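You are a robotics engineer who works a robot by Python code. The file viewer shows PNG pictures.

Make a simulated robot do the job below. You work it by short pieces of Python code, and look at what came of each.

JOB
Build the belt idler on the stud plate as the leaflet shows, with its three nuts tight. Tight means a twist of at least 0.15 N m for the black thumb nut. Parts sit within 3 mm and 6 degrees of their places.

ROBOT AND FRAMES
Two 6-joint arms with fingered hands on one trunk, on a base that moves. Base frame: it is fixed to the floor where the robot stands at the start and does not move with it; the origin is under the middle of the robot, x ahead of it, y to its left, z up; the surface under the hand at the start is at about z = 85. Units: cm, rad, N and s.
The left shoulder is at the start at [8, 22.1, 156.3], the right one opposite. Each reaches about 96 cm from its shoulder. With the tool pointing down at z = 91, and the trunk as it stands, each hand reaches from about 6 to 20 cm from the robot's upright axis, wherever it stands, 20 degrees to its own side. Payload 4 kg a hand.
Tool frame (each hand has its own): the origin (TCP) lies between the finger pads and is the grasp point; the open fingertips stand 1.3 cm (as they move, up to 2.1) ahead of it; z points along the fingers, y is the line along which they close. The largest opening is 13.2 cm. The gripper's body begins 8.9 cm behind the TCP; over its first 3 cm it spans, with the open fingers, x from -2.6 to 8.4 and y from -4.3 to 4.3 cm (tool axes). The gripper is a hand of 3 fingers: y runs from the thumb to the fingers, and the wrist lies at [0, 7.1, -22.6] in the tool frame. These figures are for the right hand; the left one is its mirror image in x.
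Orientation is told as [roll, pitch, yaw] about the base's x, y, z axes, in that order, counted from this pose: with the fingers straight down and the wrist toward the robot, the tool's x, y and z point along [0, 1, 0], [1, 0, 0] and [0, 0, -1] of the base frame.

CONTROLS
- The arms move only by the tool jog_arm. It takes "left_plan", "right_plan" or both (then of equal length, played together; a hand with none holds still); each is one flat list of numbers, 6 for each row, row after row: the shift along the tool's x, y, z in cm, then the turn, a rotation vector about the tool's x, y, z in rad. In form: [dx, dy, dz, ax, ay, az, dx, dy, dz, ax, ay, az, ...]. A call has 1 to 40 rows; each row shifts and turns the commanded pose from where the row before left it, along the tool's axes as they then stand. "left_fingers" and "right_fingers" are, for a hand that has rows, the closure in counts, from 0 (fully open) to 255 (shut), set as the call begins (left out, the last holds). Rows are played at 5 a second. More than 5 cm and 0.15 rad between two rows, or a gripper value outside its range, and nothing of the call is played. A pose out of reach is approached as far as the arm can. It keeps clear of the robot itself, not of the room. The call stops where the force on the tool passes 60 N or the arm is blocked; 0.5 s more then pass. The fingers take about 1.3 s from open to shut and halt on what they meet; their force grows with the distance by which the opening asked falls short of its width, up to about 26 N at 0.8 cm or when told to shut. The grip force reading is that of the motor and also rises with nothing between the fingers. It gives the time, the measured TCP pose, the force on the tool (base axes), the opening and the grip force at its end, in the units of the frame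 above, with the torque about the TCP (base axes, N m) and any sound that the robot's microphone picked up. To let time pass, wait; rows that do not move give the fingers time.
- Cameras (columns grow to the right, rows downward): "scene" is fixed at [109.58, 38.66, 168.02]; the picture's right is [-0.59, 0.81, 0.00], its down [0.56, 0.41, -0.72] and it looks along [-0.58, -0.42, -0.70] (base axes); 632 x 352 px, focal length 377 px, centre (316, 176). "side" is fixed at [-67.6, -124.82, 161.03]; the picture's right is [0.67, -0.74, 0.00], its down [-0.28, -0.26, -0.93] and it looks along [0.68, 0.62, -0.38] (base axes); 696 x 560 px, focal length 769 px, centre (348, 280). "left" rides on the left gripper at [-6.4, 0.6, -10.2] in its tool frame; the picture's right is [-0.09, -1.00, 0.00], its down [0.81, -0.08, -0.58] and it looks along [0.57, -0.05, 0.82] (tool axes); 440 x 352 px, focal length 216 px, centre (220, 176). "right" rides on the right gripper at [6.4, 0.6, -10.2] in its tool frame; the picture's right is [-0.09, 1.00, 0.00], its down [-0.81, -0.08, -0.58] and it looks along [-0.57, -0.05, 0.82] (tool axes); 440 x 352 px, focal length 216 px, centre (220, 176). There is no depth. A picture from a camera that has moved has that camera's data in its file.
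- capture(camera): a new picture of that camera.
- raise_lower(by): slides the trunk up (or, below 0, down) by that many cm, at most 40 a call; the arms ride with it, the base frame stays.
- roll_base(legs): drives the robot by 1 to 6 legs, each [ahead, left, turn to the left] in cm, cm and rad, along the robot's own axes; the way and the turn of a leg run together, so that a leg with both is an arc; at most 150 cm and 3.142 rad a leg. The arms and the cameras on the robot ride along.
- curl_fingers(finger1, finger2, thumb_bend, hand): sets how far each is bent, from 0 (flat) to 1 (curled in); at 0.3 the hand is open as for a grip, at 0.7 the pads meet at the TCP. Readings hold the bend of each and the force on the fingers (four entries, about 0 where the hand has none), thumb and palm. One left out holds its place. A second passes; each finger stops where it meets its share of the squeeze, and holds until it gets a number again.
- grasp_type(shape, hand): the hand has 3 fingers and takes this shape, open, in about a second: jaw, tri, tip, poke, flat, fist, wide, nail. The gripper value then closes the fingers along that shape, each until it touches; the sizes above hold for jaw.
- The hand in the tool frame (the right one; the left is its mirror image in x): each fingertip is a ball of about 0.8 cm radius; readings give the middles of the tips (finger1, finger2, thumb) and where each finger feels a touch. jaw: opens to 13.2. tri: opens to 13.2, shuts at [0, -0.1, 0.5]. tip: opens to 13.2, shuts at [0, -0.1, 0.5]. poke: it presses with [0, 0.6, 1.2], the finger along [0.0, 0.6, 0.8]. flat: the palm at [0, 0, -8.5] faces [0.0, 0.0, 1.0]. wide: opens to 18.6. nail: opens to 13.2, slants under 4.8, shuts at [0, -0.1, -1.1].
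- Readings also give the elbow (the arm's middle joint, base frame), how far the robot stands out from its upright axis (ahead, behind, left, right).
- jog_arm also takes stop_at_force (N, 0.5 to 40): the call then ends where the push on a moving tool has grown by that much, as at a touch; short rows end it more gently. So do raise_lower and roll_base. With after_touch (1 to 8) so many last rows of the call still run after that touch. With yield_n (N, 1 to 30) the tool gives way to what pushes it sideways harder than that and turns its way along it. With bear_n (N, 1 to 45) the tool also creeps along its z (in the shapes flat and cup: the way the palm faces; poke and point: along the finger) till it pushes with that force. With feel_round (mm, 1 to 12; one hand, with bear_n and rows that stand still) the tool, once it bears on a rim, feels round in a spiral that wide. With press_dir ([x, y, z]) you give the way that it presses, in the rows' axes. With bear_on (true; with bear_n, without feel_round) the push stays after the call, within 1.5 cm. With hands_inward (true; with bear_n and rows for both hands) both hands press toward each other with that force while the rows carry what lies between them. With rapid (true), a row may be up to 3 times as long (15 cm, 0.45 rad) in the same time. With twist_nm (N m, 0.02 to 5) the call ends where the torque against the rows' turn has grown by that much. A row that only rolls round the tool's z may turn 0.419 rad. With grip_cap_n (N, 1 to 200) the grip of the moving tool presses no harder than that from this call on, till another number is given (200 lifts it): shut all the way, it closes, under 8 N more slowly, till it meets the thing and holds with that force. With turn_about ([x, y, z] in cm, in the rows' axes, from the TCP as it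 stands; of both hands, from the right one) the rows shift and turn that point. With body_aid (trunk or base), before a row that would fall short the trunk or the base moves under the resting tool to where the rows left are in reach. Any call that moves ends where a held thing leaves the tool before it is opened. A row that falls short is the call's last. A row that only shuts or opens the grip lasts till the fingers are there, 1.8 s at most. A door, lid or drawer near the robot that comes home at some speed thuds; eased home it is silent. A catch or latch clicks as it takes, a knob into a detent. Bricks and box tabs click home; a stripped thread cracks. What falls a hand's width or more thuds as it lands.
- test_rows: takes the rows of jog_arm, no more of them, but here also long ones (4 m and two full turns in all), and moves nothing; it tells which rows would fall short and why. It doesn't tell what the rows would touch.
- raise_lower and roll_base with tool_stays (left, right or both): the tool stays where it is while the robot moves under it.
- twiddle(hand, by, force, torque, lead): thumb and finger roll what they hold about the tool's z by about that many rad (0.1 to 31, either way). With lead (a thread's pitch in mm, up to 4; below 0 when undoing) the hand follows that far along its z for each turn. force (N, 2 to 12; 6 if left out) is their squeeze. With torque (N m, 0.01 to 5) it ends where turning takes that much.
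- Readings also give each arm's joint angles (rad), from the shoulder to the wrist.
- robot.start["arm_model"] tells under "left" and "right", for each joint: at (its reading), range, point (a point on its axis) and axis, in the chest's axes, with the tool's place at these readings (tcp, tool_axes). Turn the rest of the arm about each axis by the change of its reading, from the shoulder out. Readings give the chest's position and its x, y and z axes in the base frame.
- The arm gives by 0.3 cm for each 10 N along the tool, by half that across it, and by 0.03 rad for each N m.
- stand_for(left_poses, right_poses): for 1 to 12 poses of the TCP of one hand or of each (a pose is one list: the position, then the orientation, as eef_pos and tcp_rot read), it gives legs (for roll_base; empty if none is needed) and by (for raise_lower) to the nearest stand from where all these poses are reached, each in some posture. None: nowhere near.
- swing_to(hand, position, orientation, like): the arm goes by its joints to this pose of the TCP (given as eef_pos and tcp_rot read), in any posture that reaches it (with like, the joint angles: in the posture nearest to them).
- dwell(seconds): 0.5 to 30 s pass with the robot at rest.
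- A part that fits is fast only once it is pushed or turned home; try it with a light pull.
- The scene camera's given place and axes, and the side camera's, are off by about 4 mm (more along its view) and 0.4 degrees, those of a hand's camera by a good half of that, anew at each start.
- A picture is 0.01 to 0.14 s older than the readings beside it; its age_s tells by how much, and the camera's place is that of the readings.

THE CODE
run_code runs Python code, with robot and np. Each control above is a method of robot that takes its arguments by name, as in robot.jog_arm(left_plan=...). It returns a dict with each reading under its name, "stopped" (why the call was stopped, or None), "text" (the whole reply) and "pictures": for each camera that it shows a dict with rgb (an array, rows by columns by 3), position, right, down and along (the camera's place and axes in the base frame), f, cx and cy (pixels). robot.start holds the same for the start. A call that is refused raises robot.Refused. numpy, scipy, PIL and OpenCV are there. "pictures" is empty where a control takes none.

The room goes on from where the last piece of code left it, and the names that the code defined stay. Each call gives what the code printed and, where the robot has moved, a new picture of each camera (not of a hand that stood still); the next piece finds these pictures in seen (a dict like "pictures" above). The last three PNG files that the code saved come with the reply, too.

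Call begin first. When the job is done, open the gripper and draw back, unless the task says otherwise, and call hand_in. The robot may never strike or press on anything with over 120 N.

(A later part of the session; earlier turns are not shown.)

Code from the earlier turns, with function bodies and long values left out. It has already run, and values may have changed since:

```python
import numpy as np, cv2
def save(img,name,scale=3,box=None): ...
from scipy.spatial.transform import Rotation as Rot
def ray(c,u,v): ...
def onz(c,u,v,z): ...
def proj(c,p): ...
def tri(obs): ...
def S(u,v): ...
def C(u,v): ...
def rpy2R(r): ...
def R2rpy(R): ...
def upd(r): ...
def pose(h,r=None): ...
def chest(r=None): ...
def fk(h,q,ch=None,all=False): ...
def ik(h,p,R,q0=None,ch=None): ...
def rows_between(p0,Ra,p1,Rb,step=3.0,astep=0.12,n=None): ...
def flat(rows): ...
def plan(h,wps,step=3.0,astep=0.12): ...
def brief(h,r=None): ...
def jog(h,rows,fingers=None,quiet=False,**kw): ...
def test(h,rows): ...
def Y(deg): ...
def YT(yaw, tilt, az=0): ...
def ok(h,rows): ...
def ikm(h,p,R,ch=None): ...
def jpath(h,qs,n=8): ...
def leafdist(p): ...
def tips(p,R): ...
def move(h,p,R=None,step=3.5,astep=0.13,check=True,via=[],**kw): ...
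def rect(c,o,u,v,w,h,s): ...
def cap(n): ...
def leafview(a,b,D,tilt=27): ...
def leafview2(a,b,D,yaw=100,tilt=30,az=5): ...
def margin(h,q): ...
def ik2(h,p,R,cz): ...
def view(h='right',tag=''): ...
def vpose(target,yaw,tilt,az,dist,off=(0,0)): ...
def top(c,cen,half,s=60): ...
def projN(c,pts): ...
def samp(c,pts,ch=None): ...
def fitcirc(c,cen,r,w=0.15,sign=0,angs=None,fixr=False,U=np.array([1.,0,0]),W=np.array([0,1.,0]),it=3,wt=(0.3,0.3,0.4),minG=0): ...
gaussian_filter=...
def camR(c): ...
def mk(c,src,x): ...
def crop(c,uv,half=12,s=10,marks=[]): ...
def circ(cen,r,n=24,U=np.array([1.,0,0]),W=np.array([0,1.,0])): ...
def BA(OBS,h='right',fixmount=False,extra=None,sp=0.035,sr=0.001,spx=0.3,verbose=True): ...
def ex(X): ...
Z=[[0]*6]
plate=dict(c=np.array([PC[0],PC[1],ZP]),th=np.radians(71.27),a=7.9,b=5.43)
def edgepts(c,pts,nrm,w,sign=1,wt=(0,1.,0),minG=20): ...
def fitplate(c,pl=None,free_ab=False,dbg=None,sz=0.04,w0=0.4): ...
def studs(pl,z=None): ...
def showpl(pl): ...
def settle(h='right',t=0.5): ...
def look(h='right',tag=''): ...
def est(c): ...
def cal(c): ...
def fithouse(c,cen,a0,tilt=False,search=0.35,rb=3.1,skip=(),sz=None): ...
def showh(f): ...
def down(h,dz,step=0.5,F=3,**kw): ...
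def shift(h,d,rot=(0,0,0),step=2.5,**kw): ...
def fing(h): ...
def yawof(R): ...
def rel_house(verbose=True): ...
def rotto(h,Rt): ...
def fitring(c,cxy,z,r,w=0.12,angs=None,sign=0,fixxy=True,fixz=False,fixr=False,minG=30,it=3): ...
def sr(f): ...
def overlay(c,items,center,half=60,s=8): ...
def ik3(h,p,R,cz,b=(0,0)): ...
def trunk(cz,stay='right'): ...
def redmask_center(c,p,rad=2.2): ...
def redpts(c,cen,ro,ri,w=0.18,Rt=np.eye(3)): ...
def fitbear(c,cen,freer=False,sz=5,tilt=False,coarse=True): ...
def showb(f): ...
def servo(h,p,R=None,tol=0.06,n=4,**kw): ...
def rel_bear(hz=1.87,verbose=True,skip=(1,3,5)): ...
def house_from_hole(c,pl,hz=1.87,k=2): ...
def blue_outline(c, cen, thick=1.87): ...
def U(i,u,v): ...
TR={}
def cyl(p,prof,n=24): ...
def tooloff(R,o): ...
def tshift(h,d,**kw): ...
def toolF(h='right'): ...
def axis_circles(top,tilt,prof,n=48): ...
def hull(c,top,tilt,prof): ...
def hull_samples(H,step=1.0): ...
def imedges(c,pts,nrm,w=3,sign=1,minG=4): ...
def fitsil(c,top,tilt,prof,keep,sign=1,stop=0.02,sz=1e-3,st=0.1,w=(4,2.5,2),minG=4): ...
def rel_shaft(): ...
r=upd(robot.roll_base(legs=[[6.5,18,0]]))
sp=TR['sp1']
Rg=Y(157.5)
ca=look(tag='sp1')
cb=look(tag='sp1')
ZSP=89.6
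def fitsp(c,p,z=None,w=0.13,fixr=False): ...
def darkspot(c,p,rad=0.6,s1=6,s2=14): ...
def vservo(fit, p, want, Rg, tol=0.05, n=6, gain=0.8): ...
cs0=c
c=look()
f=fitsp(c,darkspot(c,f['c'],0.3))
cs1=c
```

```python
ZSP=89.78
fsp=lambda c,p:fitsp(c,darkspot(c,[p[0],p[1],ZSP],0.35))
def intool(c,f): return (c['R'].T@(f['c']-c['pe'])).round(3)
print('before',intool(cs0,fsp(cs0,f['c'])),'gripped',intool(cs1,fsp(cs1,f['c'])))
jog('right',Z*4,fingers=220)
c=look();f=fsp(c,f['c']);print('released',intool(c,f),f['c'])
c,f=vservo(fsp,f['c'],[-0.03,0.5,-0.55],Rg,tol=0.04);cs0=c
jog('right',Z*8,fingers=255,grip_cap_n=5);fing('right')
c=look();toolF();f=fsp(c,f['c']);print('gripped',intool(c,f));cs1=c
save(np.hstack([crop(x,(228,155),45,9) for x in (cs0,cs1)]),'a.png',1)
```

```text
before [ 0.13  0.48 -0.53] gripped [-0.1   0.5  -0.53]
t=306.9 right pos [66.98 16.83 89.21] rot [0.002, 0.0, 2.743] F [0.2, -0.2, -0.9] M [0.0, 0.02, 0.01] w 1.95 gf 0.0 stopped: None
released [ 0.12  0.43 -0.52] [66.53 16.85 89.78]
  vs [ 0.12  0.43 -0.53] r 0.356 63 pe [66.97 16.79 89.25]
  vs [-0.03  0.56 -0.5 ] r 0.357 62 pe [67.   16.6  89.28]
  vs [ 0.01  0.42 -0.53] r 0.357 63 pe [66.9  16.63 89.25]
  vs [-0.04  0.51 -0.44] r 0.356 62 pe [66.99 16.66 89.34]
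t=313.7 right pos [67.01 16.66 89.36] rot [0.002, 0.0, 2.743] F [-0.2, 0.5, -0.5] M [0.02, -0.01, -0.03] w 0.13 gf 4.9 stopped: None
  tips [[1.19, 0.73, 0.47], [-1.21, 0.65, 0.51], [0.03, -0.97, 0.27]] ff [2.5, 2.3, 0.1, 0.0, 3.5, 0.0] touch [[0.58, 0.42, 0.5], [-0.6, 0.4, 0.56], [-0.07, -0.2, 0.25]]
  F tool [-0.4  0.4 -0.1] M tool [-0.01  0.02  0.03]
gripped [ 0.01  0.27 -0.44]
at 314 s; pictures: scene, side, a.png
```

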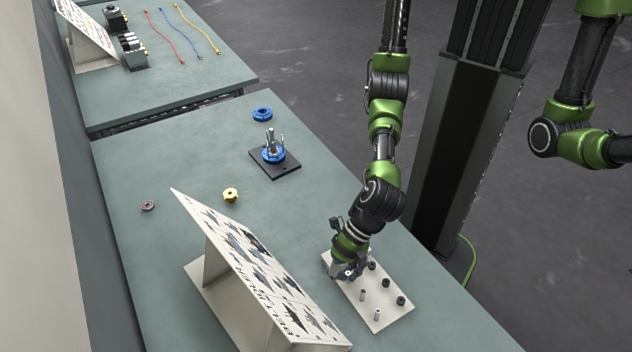

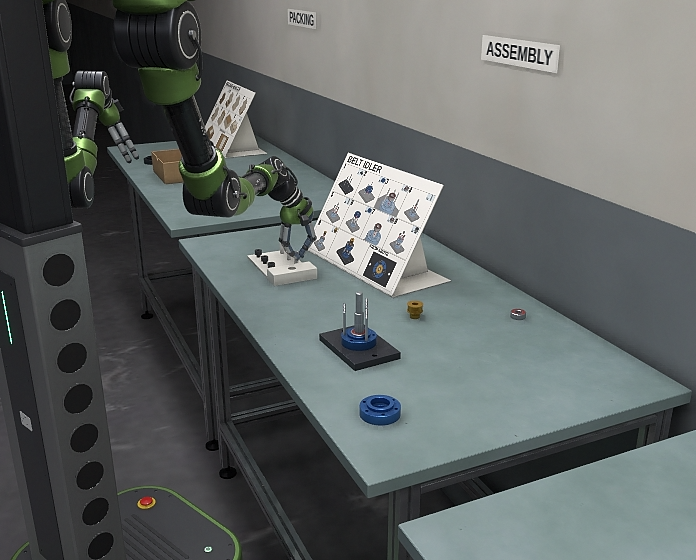

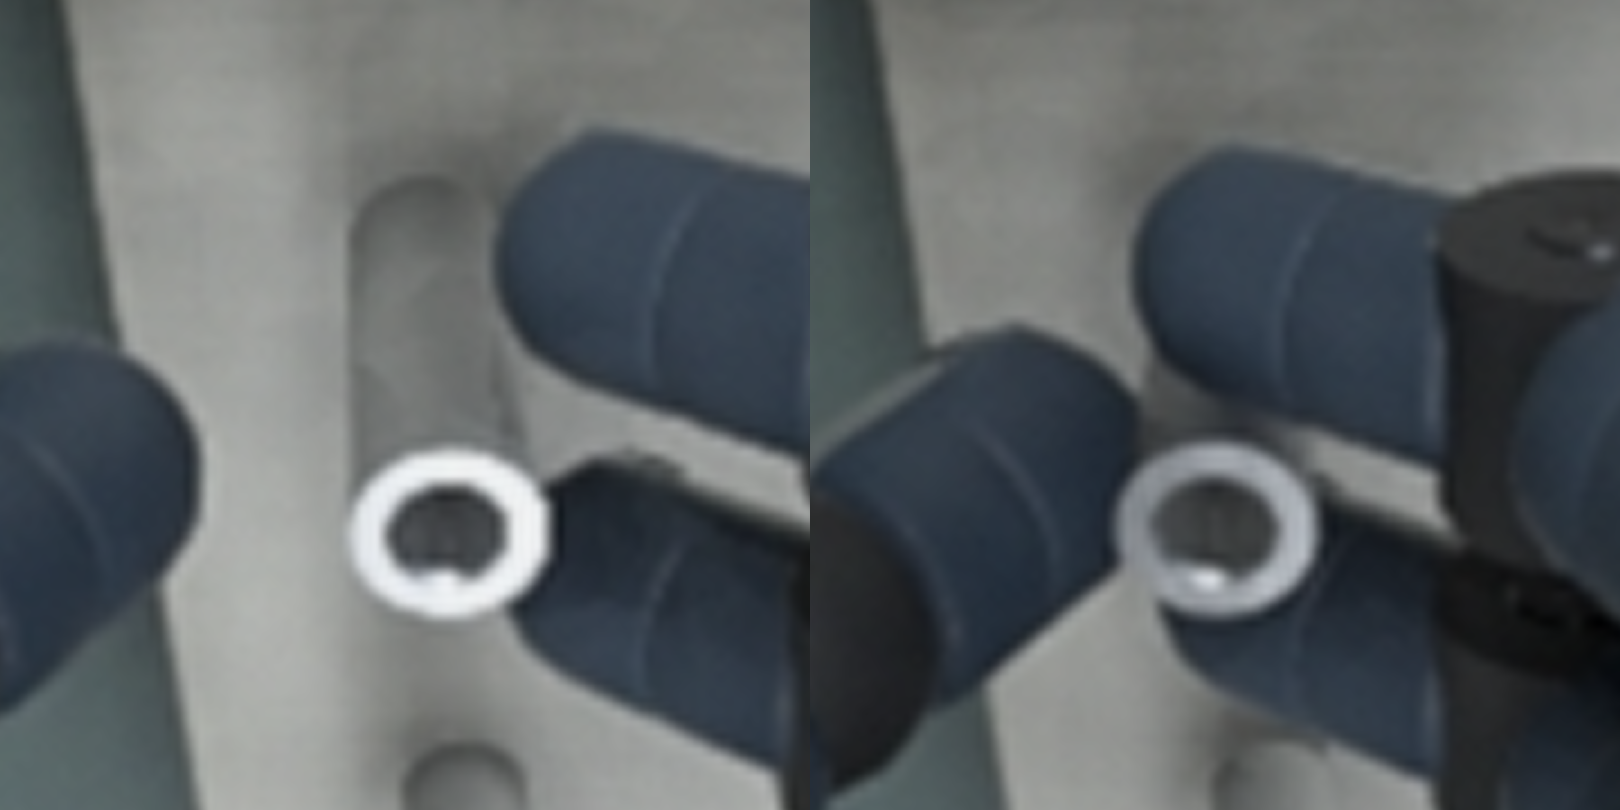

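```python
jog('right',Z*4,fingers=215)
c,f=vservo(fsp,f['c'],[-0.0,0.4,-1.6],Rg,tol=0.04);cs0=c;o0=intool(c,f)
jog('right',Z*8,fingers=255,grip_cap_n=5);fing('right')
c=look();toolF();f=fsp(c,f['c']);print('gripped',intool(c,f));cs1=c
save(np.hstack([crop(x,(228,160),45,9) for x in (cs0,cs1)]),'a.png',1)
```

```text
t=315.8 right pos [67.02 16.66 89.36] rot [0.002, 0.0, 2.743] F [0.4, -0.2, 0.6] M [-0.03, 0.02, -0.02] w 2.05 gf 0.1 stopped: None
  vs [-0.05  0.62 -0.44] r 0.353 62 pe [66.99 16.66 89.34]
  vs [ 0.05  0.37 -1.72] r 0.355 63 pe [66.59 16.75 88.06]
  vs [ 0.05  0.37 -1.72] r 0.357 64 pe [66.59 16.75 88.06]
  vs [-0.08  0.41 -1.71] r 0.359 62 pe [66.73 16.63 88.07]
  vs [-0.03  0.41 -1.69] r 0.36 63 pe [66.75 16.68 88.09]
t=322.7 right pos [66.84 16.75 88.12] rot [-0.008, -0.004, 2.754] F [1.3, -0.3, 0.5] M [0.01, -0.04, 0.03] w 0.0 gf 4.9 stopped: None
  tips [[1.23, 0.84, 0.49], [-1.24, 0.69, 0.45], [0.02, -0.8, 0.45]] ff [2.9, 3.3, 0.0, 0.1, 5.9, 0.0] touch [[0.59, 0.61, 0.51], [-0.56, 0.54, 0.5], [-0.01, -0.01, 0.42]]
  F tool [-0.6 -0.7 -0.7] M tool [-0.01 -0.01 -0.03]
gripped [ 0.    0.74 -1.68]
at 323 s; pictures: scene, right, side, a.png
```

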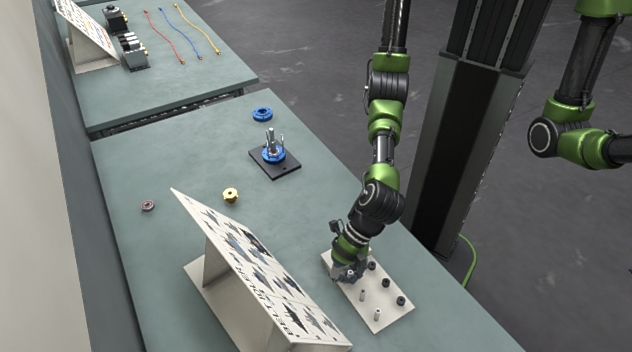

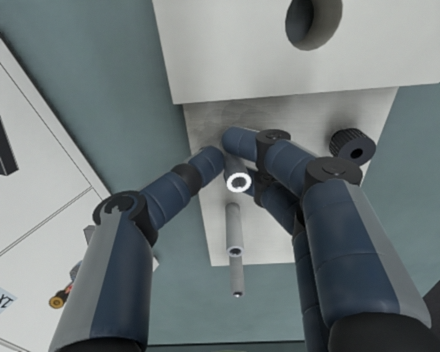

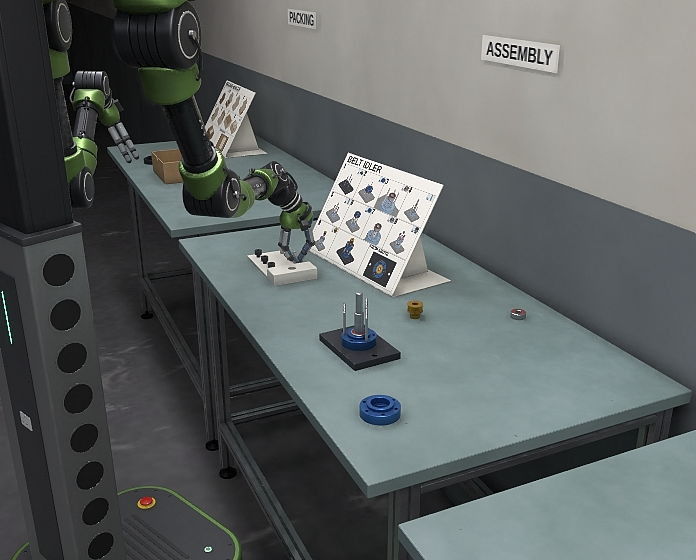

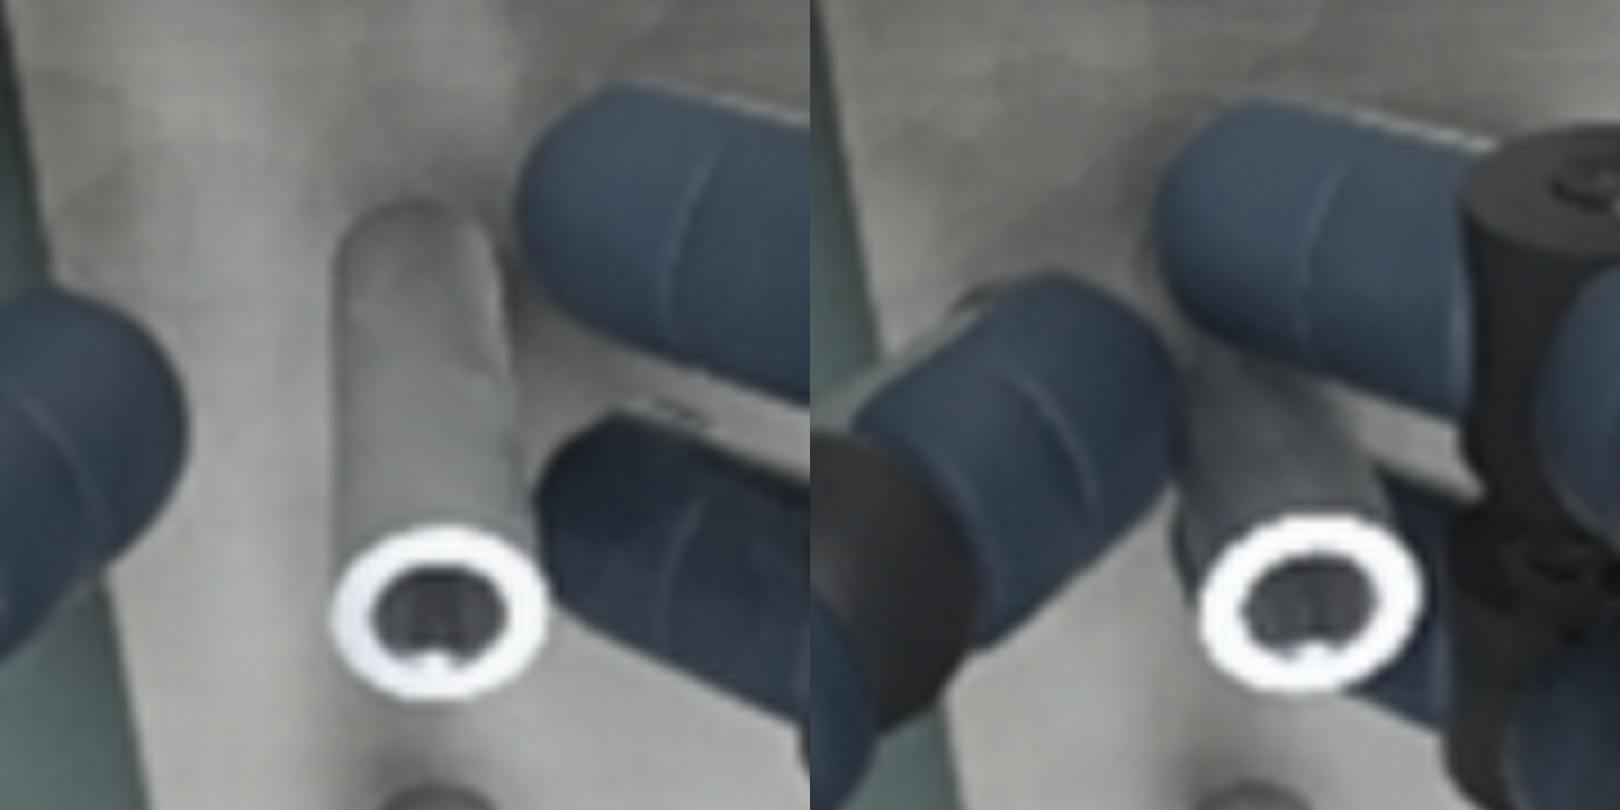

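```python
def touchc(h='right',n=6):
    T=[]
    for i in range(n):
        r=settle(h);t=r.get(h+'_touch')
        if t and all(x is not None for x in t): T.append(t)
    T=np.mean(T,0);A=2*(T[1:,:2]-T[0,:2]);b=(T[1:,:2]**2).sum(1)-(T[0,:2]**2).sum();cc=np.linalg.solve(A,b)
    return np.r_[cc,T[:,2].mean()],np.linalg.norm(T[0,:2]-cc),T
print(touchc())
tshift('right',[0,-0.15,0]);c=look();toolF();f=fsp(c,f['c']);print('top',intool(c,f),f['c']);print(touchc());cs2=c
save(np.hstack([crop(x,(228,160),45,9) for x in (cs1,cs2)]),'a.png',1)
```

```text
(array([0.  , 0.6 , 0.51]), np.float64(0.6060553013626785), array([[ 0.61,  0.61,  0.52],
       [-0.59,  0.5 ,  0.52],
       [-0.  , -0.  ,  0.49]]))
t=327.2 right pos [66.82 16.72 88.15] rot [-0.008, -0.004, 2.754] F [-0.5, 1.2, -0.4] M [0.01, 0.01, -0.01] w 0.0 gf 5.0 stopped: None
  F tool [ 0.8  0.6 -0.1] M tool [-0.    0.02  0.  ]
top [ 0.01  0.7  -1.67] [66.18 16.93 89.78]
(array([0.02, 0.62, 0.5 ]), np.float64(0.6111610513201364), array([[ 0.63,  0.59,  0.52],
       [-0.59,  0.61,  0.49],
       [ 0.  ,  0.  ,  0.48]]))
at 331 s; pictures: scene, side, a.png
```

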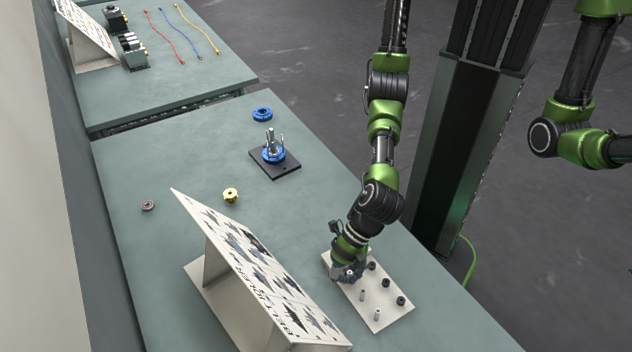

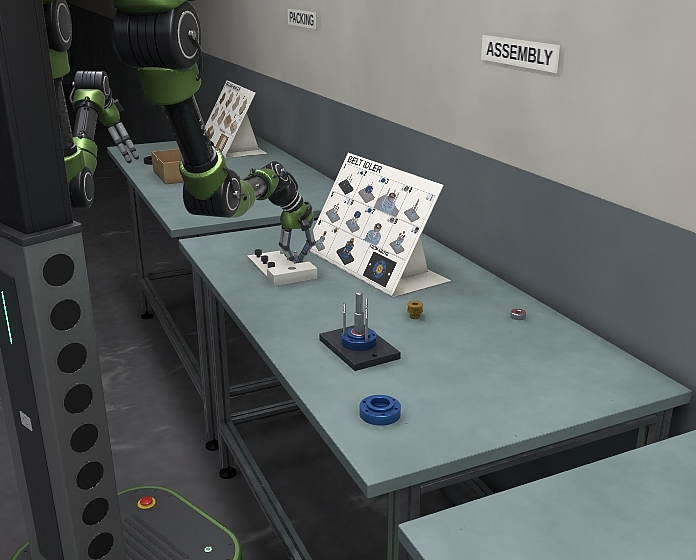

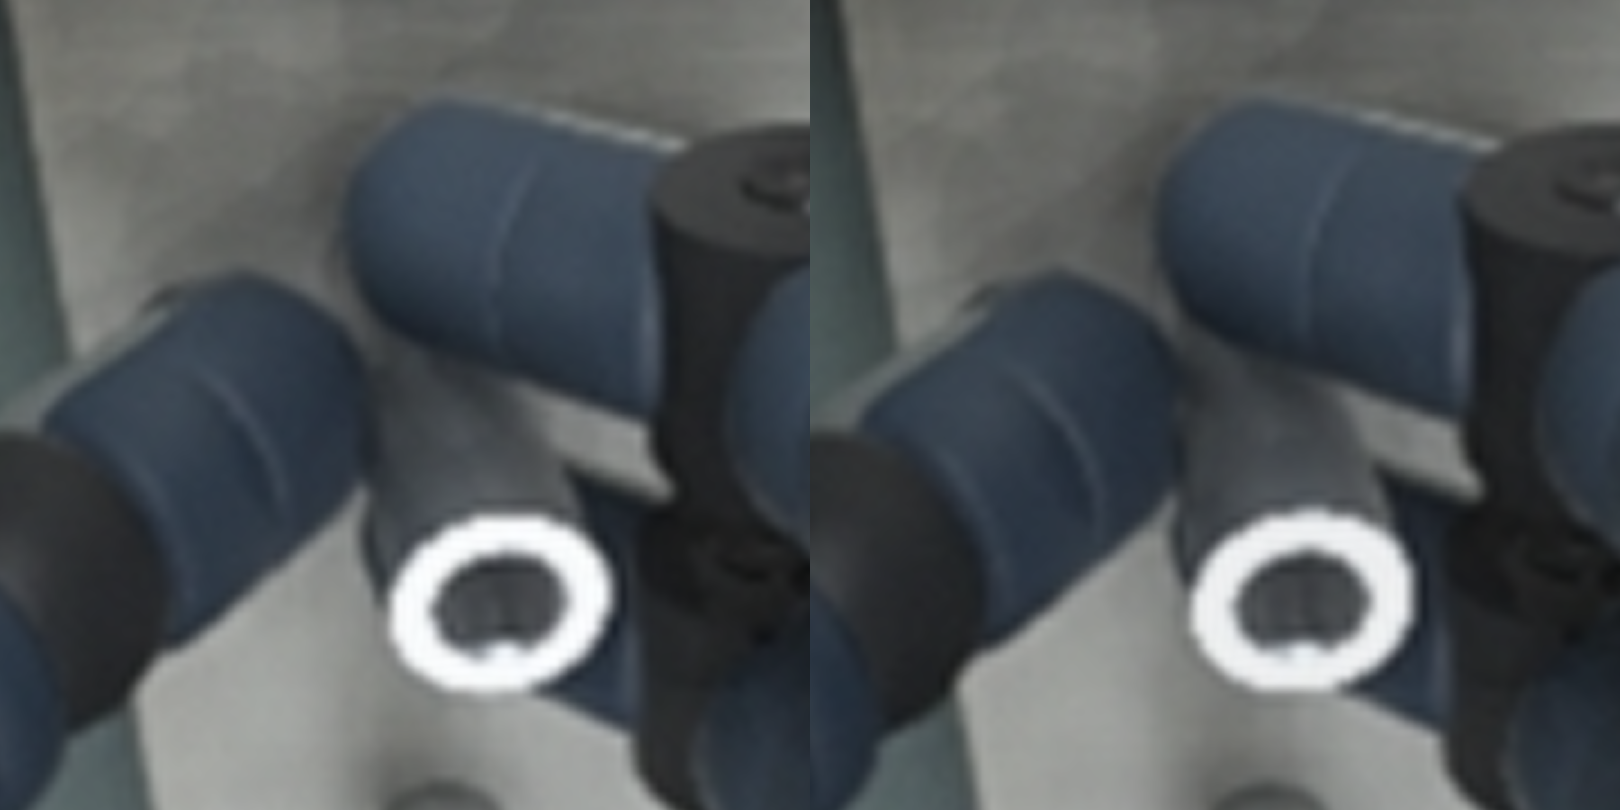

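```python
tshift('right',[0,-0.1,0]);c=look();f=fsp(c,f['c']);o=intool(c,f);print('top',o,f['c'])
ztop=o[2]
r=shift('right',[0,0,4],step=0.3,stop_at_force=4);fing('right')
def sp_axis(ztop,guess=(0,0.6),n=8,L=3.92):
    c=look();p=c['pe']+c['R']@[guess[0],guess[1],ztop]
    f=fitsp(c,darkspot(c,p,0.35),p[2]);top=c['R'].T@(f['c']-c['pe'])
    g,rr,T=touchc(n=n);ax=(g-top)/np.linalg.norm(g-top);bot=top+L*ax
    print('top',top.round(3),'r',round(f['r'],3),'grip',g.round(3),round(rr,3),'lean deg',np.degrees(ax[:2]).round(1),'bottom',bot.round(3))
    return c,top,g,ax,bot
c,top_,g_,ax_,bot_=sp_axis(ztop)
save(c,'a.png',3)
```

```text
t=331.2 right pos [66.87 16.69 88.1 ] rot [-0.008, -0.004, 2.754] F [-0.8, 0.4, -0.1] M [-0.01, -0.02, 0.01] w 0.0 gf 5.0 stopped: None
top [-0.    0.61 -1.67] [66.42 16.74 89.78]
t=335.1 right pos [67.07 16.65 92.13] rot [-0.008, -0.004, 2.754] F [0.1, -0.2, -0.2] M [0.01, 0.01, 0.01] w 0.0 gf 5.1 stopped: None
  tips [[1.23, 0.84, 0.49], [-1.24, 0.69, 0.45], [0.02, -0.8, 0.45]] ff [3.8, 3.8, 0.0, 0.0, 5.1, 0.0] touch [[0.62, 0.62, 0.45], [-0.54, 0.6, 0.57], [-0.04, -0.04, 0.46]]
top [-0.01  0.73 -1.67] r 0.35 grip [-0.01  0.61  0.49] 0.603 lean deg [ 0.2 -3.3] bottom [-0.    0.51  2.24]
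at 340 s; pictures: scene, right, side, a.png
```

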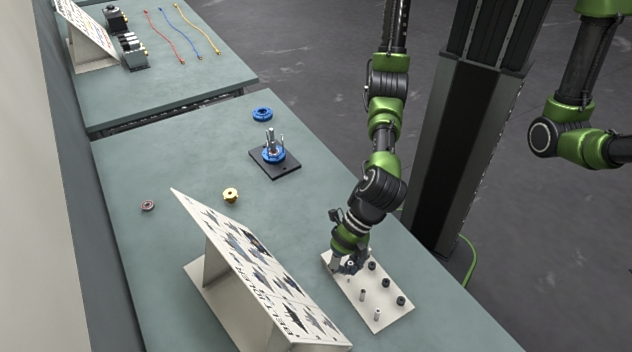

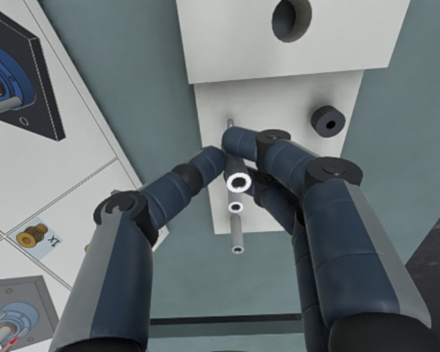

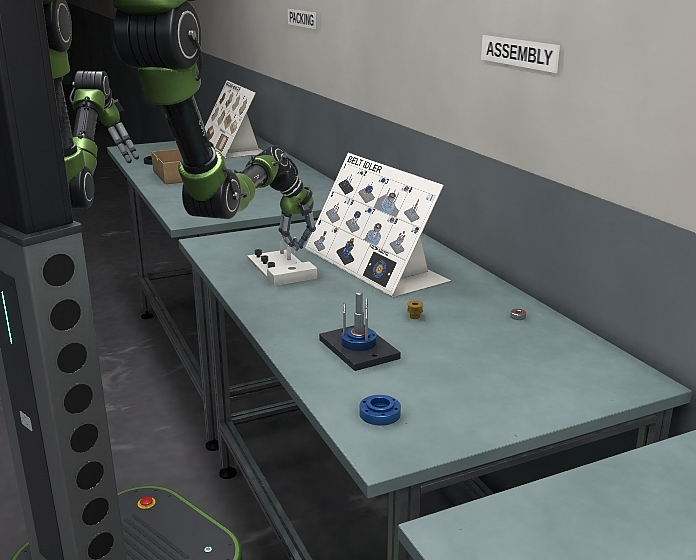

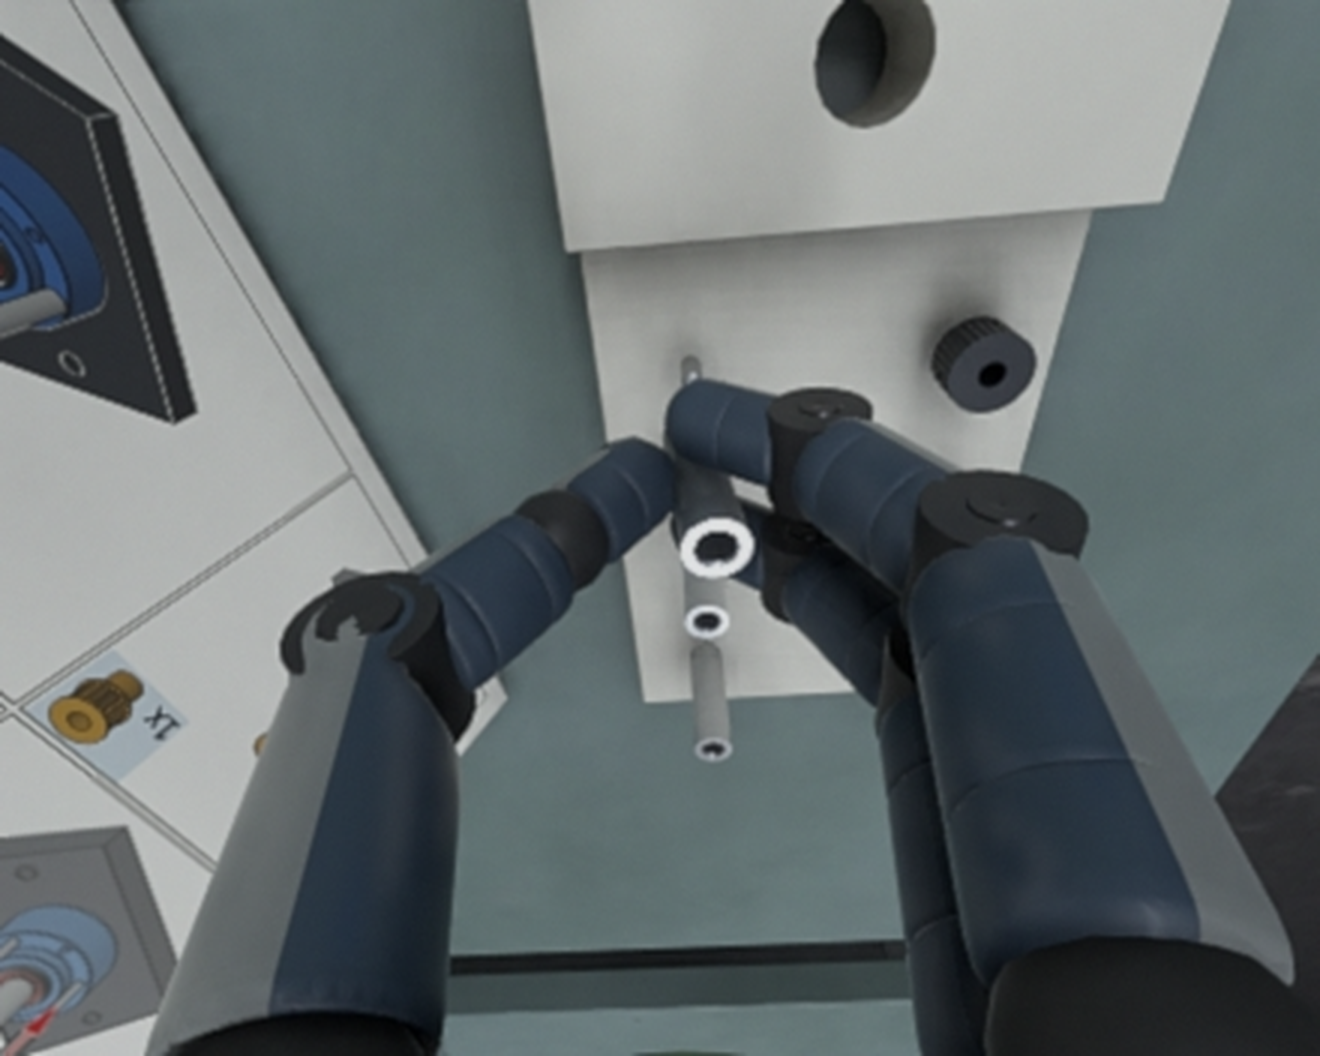

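```python
def upright(yaw,ax):
    # tool orientation at this yaw for which the tool-frame axis ax points straight down
    Rc=Rot.align_vectors([[0,0,1]],[ax])[0].as_matrix()
    return Y(yaw)@Rc
def rel_stud(k,bot,verbose=True):
    c=look();pl=fitplate(c);S_=studs(pl)[k];b=c['pe']+c['R']@bot;d=S_-b
    if verbose: print(showpl(pl),'need',d[:2].round(3),'gap',(-d[2]).round(2))
    return c,d,pl
def align(k,bot,gap,tol=0.035,n=6):
    for i in range(n):
        c,d,pl=rel_stud(k,bot)
        dz=d[2]+gap
        if np.linalg.norm(d[:2])<tol and abs(dz)<0.15: break
        g=1 if np.linalg.norm(d[:2])>0.25 else 0.7
        if i<n-1: shift('right',[d[0]*g,d[1]*g,dz if abs(dz)>0.12 else 0],step=0.4,quiet=True,stop_at_force=4)
    return c,d,pl
move('right',[60,8,100],Y(145),via=[([66,16,96],None)],step=2.5)
trunk(156)
Rg=upright(83,ax_)
S0=studs(plate)
p=S0[1]+[0,0,3.5]-Rg@bot_
move('right',p,Rg,via=[([52,-14,103],Y(105)),(p+[0,0,0.5],Rg)],step=2.5)
c,top_,g_,ax_,bot_=sp_axis(ztop);print('axis in base',c['R']@ax_*57.3)
c,d,pl=align(1,bot_,0.4)
save(c,'a.png',3)
```

```text
t=341.8 right pos [59.95  8.   99.96] rot [-0.001, 0.004, 2.536] F [-0.9, -0.2, 0.2] M [0.0, 0.0, 0.0] w 0.0 gf 4.6 stopped: None
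chest [6.81, 18.01, 155.9] elbow [22.33, -1.05, 119.13] stopped None
t=347.2 right pos [ 45.56 -27.25 101.3 ] rot [-0.004, -0.061, 1.449] F [0.6, -0.3, -0.3] M [0.03, 0.05, 0.02] w 0.0 gf 5.5 stopped: None
top [-0.11  0.76 -1.66] r 0.327 grip [-0.04  0.82  0.17] 0.526 lean deg [2.  1.8] bottom [0.03 0.88 2.25]
axis in base [ -1.15   5.41 -57.03]
c=[42.654, -27.106, 86.525] th=71.28 a=7.945 b=5.460 n=[44, 47, 13, 72] res=0.012 need [ 0.08 -0.3 ] gap 3.41
c=[42.638, -27.125, 86.565] th=71.26 a=7.945 b=5.460 n=[41, 46, 6, 52] res=0.011 need [-0.05 -0.01] gap 0.52
c=[42.639, -27.078, 86.509] th=71.26 a=7.945 b=5.460 n=[41, 46, 7, 49] res=0.010 need [-0.01 -0.05] gap 0.37
c=[42.635, -27.083, 86.505] th=71.27 a=7.945 b=5.460 n=[42, 46, 5, 57] res=0.012 need [-0.03 -0.01] gap 0.43
at 357 s; pictures: scene, right, left, side, a.png
```

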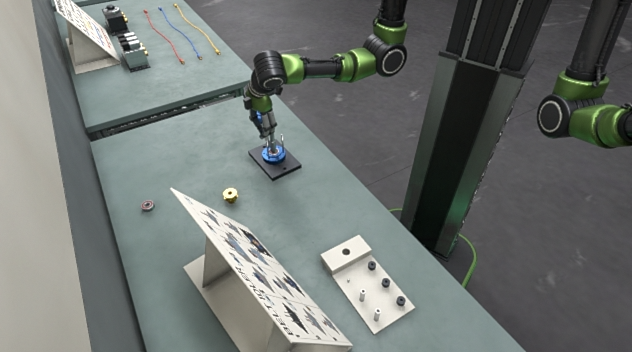

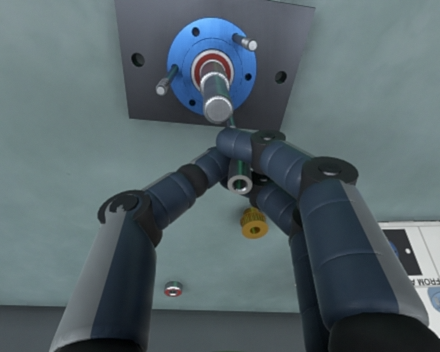

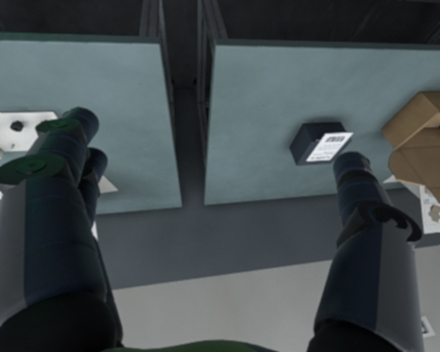

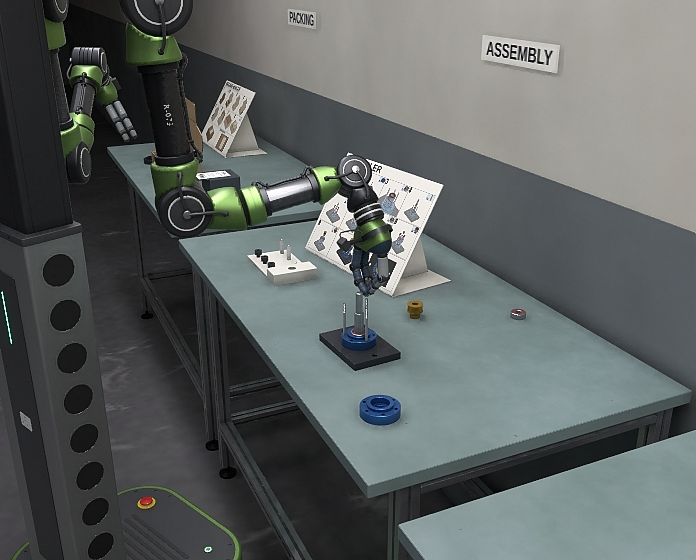

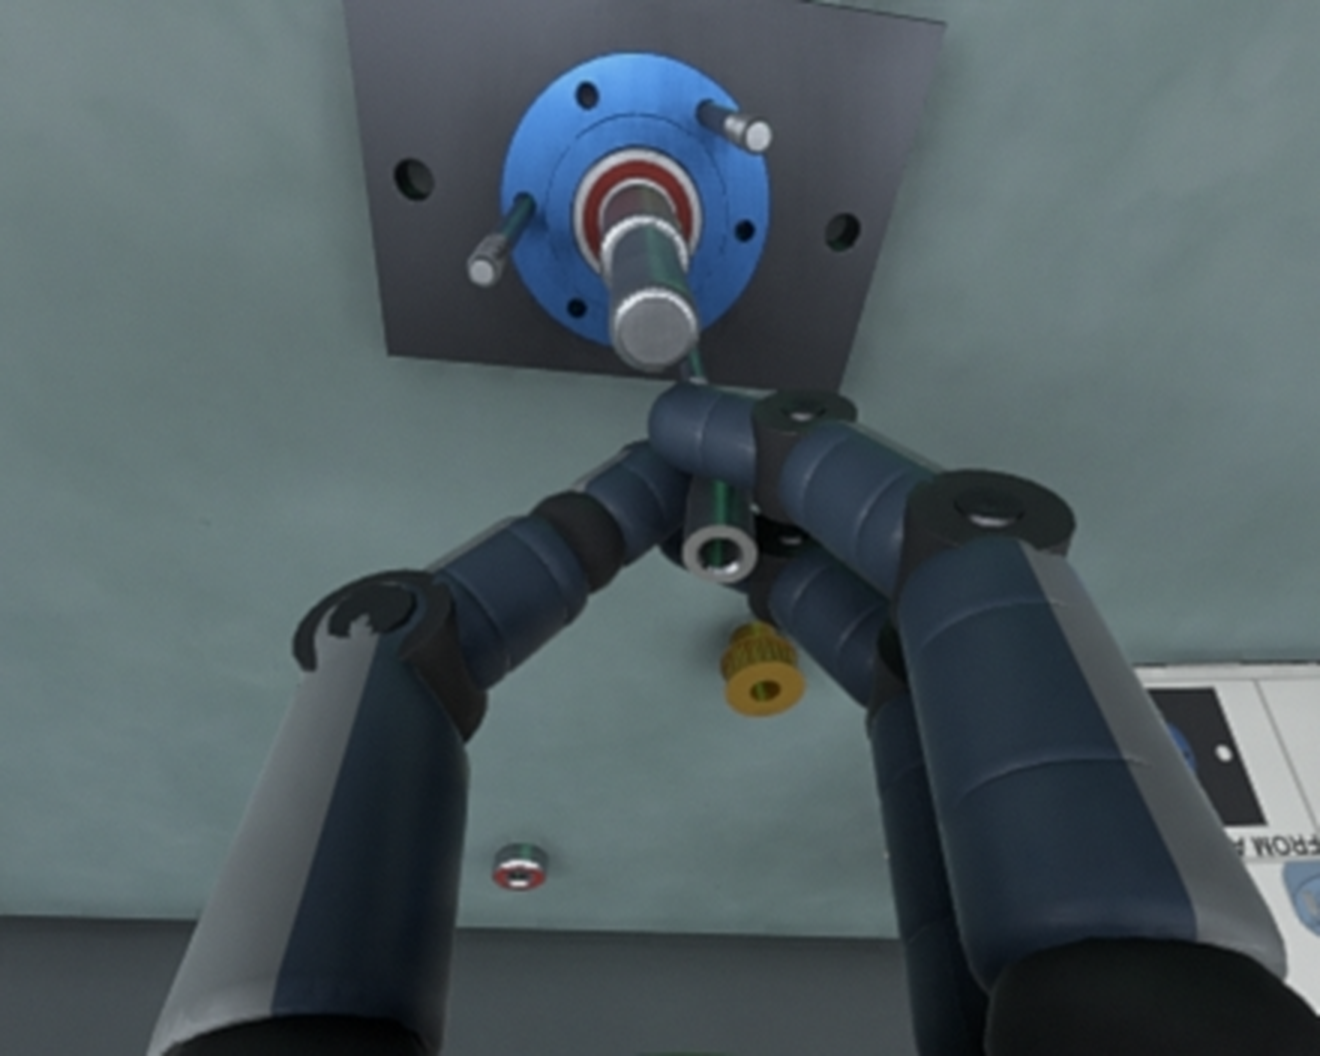

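```python
print(touchc(n=8));fing('right')
c=look();p=c['pe']+c['R']@[-0.1,0.76,ztop];f=fitsp(c,darkspot(c,p,0.35),p[2]);print(intool(c,f),f['r'])
f2=fitring(c,f['c'],f['c'][2],0.6,w=0.12,fixxy=False,fixz=True,sign=-1);print(intool(c,f2),sr(f2))
sdv=cap('side');scv=cap('scene')
b=c['pe']+c['R']@bot_
save(np.hstack([crop(c,(236,165),40,10,[(projN(c,circ(f['c'],0.6)),(255,0,0)),(projN(c,circ(b,0.6)),(255,255,0)),(projN(c,circ(c['pe']+c['R']@g_,0.6)),(0,255,0))]),crop(sdv,projN(sdv,b),25,16)]),'a.png',1)
save(crop(scv,projN(scv,b),25,16),'b.png',1)
```

```text
(array([-0.05,  0.86,  0.16]), np.float64(0.544970883702551), array([[ 0.5 ,  0.91,  0.1 ],
       [-0.59,  0.84,  0.1 ],
       [-0.01,  0.32,  0.28]]))
  tips [[1.18, 0.47, 0.39], [-1.16, 0.43, 0.42], [0.01, -0.25, 0.28]] ff [1.4, 1.5, 0.0, 0.1, 1.6, 0.1] touch [[0.54, 0.91, 0.11], [-0.71, 0.85, 0.08], [0.02, 0.37, 0.27]]
[-0.1   0.76 -1.67] 0.3273329542697529
[-0.17  0.76 -1.67] c=[45.762, -26.929, 100.117] r=0.629 n=58 inl=43 res=0.013
at 362 s; pictures: scene, side, a.png, b.png
```

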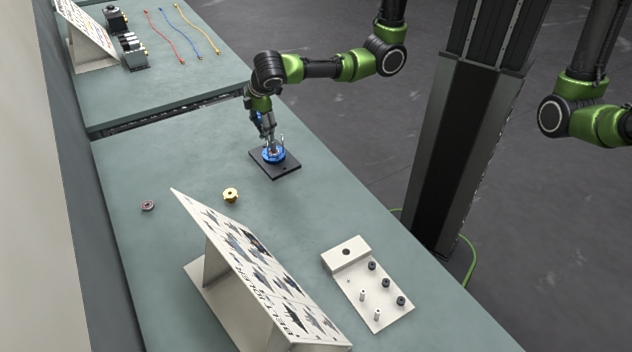

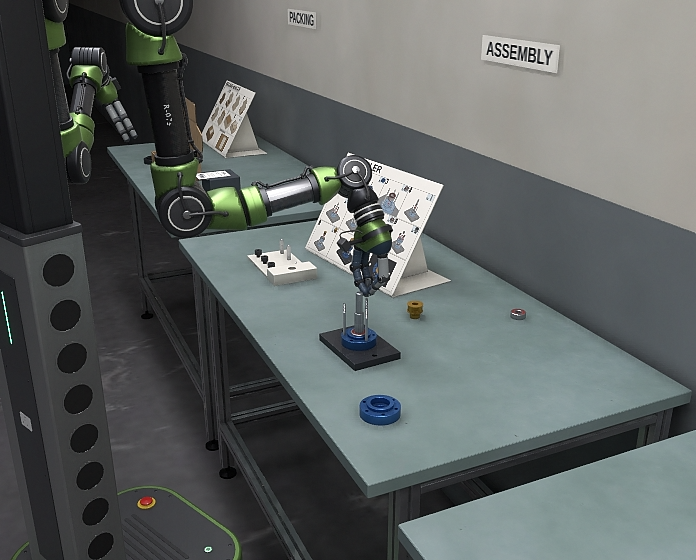

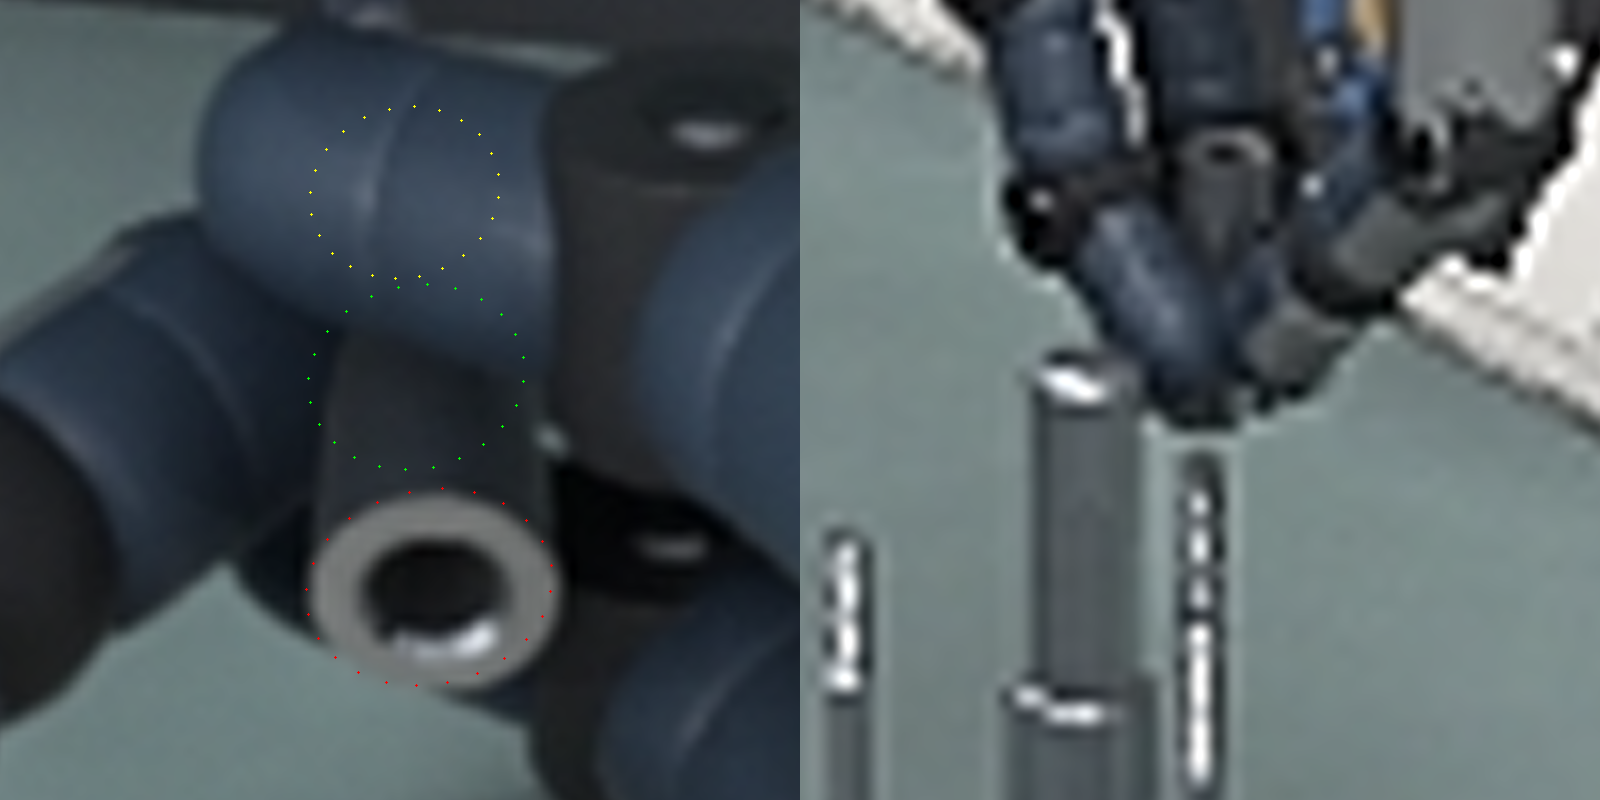

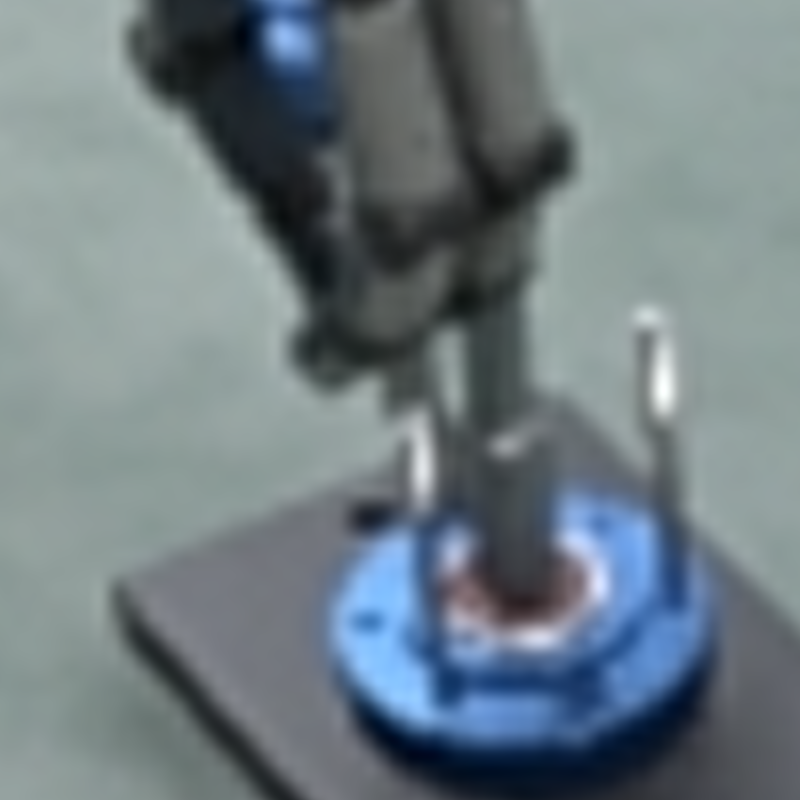

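```python
top_=np.array([-0.08,0.77,-1.8]);g_=np.array([-0.02,0.92,0.15]);ax_=(g_-top_)/np.linalg.norm(g_-top_);bot_=top_+3.92*ax_
Rg=upright(83,ax_)
p0,Rc=pose('right');b=p0+Rc@bot_
move('right',b+[0,0,0.3]-Rg@bot_,Rg,step=0.3,astep=0.03)
c,d,pl=align(1,bot_,0.35)
print(touchc(n=6));print('axis',c['R']@ax_*57.3)
p=c['pe']+c['R']@top_;f=fitsp(c,darkspot(c,p,0.35),p[2]);print(intool(c,f),f['r'])
sdv=cap('side');scv=cap('scene');b=c['pe']+c['R']@bot_
save(np.hstack([crop(c,(236,165),40,10,[(projN(c,circ(c['pe']+c['R']@top_,0.6)),(255,0,0)),(projN(c,circ(b,0.6)),(255,255,0)),(projN(c,circ(c['pe']+c['R']@g_,0.6)),(0,255,0))]),crop(sdv,projN(sdv,b),25,16)]),'a.png',1)
```

```text
t=363.2 right pos [ 45.46 -27.15  98.69] rot [-0.029, 0.082, 1.446] F [1.0, -0.1, 0.0] M [-0.01, 0.02, -0.03] w 0.0 gf 4.7 stopped: None
c=[42.603, -27.11, 86.514] th=71.19 a=7.945 b=5.460 n=[52, 45, 0, 68] res=0.011 need [ 0.01 -0.15] gap 0.88
c=[42.542, -27.102, 86.623] th=71.21 a=7.945 b=5.460 n=[52, 43, 0, 56] res=0.012 need [ 0.03 -0.01] gap 0.35
c=[42.61, -27.153, 86.603] th=71.21 a=7.945 b=5.460 n=[51, 44, 0, 62] res=0.012 need [-0.07 -0.04] gap 0.31
c=[42.6, -27.129, 86.591] th=71.19 a=7.945 b=5.460 n=[45, 44, 0, 57] res=0.012 need [ 0.05 -0.02] gap 0.36
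c=[42.526, -27.081, 86.521] th=71.22 a=7.945 b=5.460 n=[51, 44, 0, 61] res=0.012 need [-0.06 -0.04] gap 0.31
c=[42.642, -27.147, 86.609] th=71.21 a=7.945 b=5.460 n=[52, 44, 0, 54] res=0.010 need [ 0.03 -0.  ] gap 0.32
(array([-0.07,  0.83,  0.18]), np.float64(0.5256152640671207), array([[ 0.46,  0.89,  0.1 ],
       [-0.59,  0.8 ,  0.11],
       [ 0.01,  0.31,  0.32]]))
axis [ -0.15  -0.4  -57.3 ]
[ 0.01  0.76 -1.8 ] 0.3170366990725786
at 373 s; pictures: scene, right, side, a.png
```

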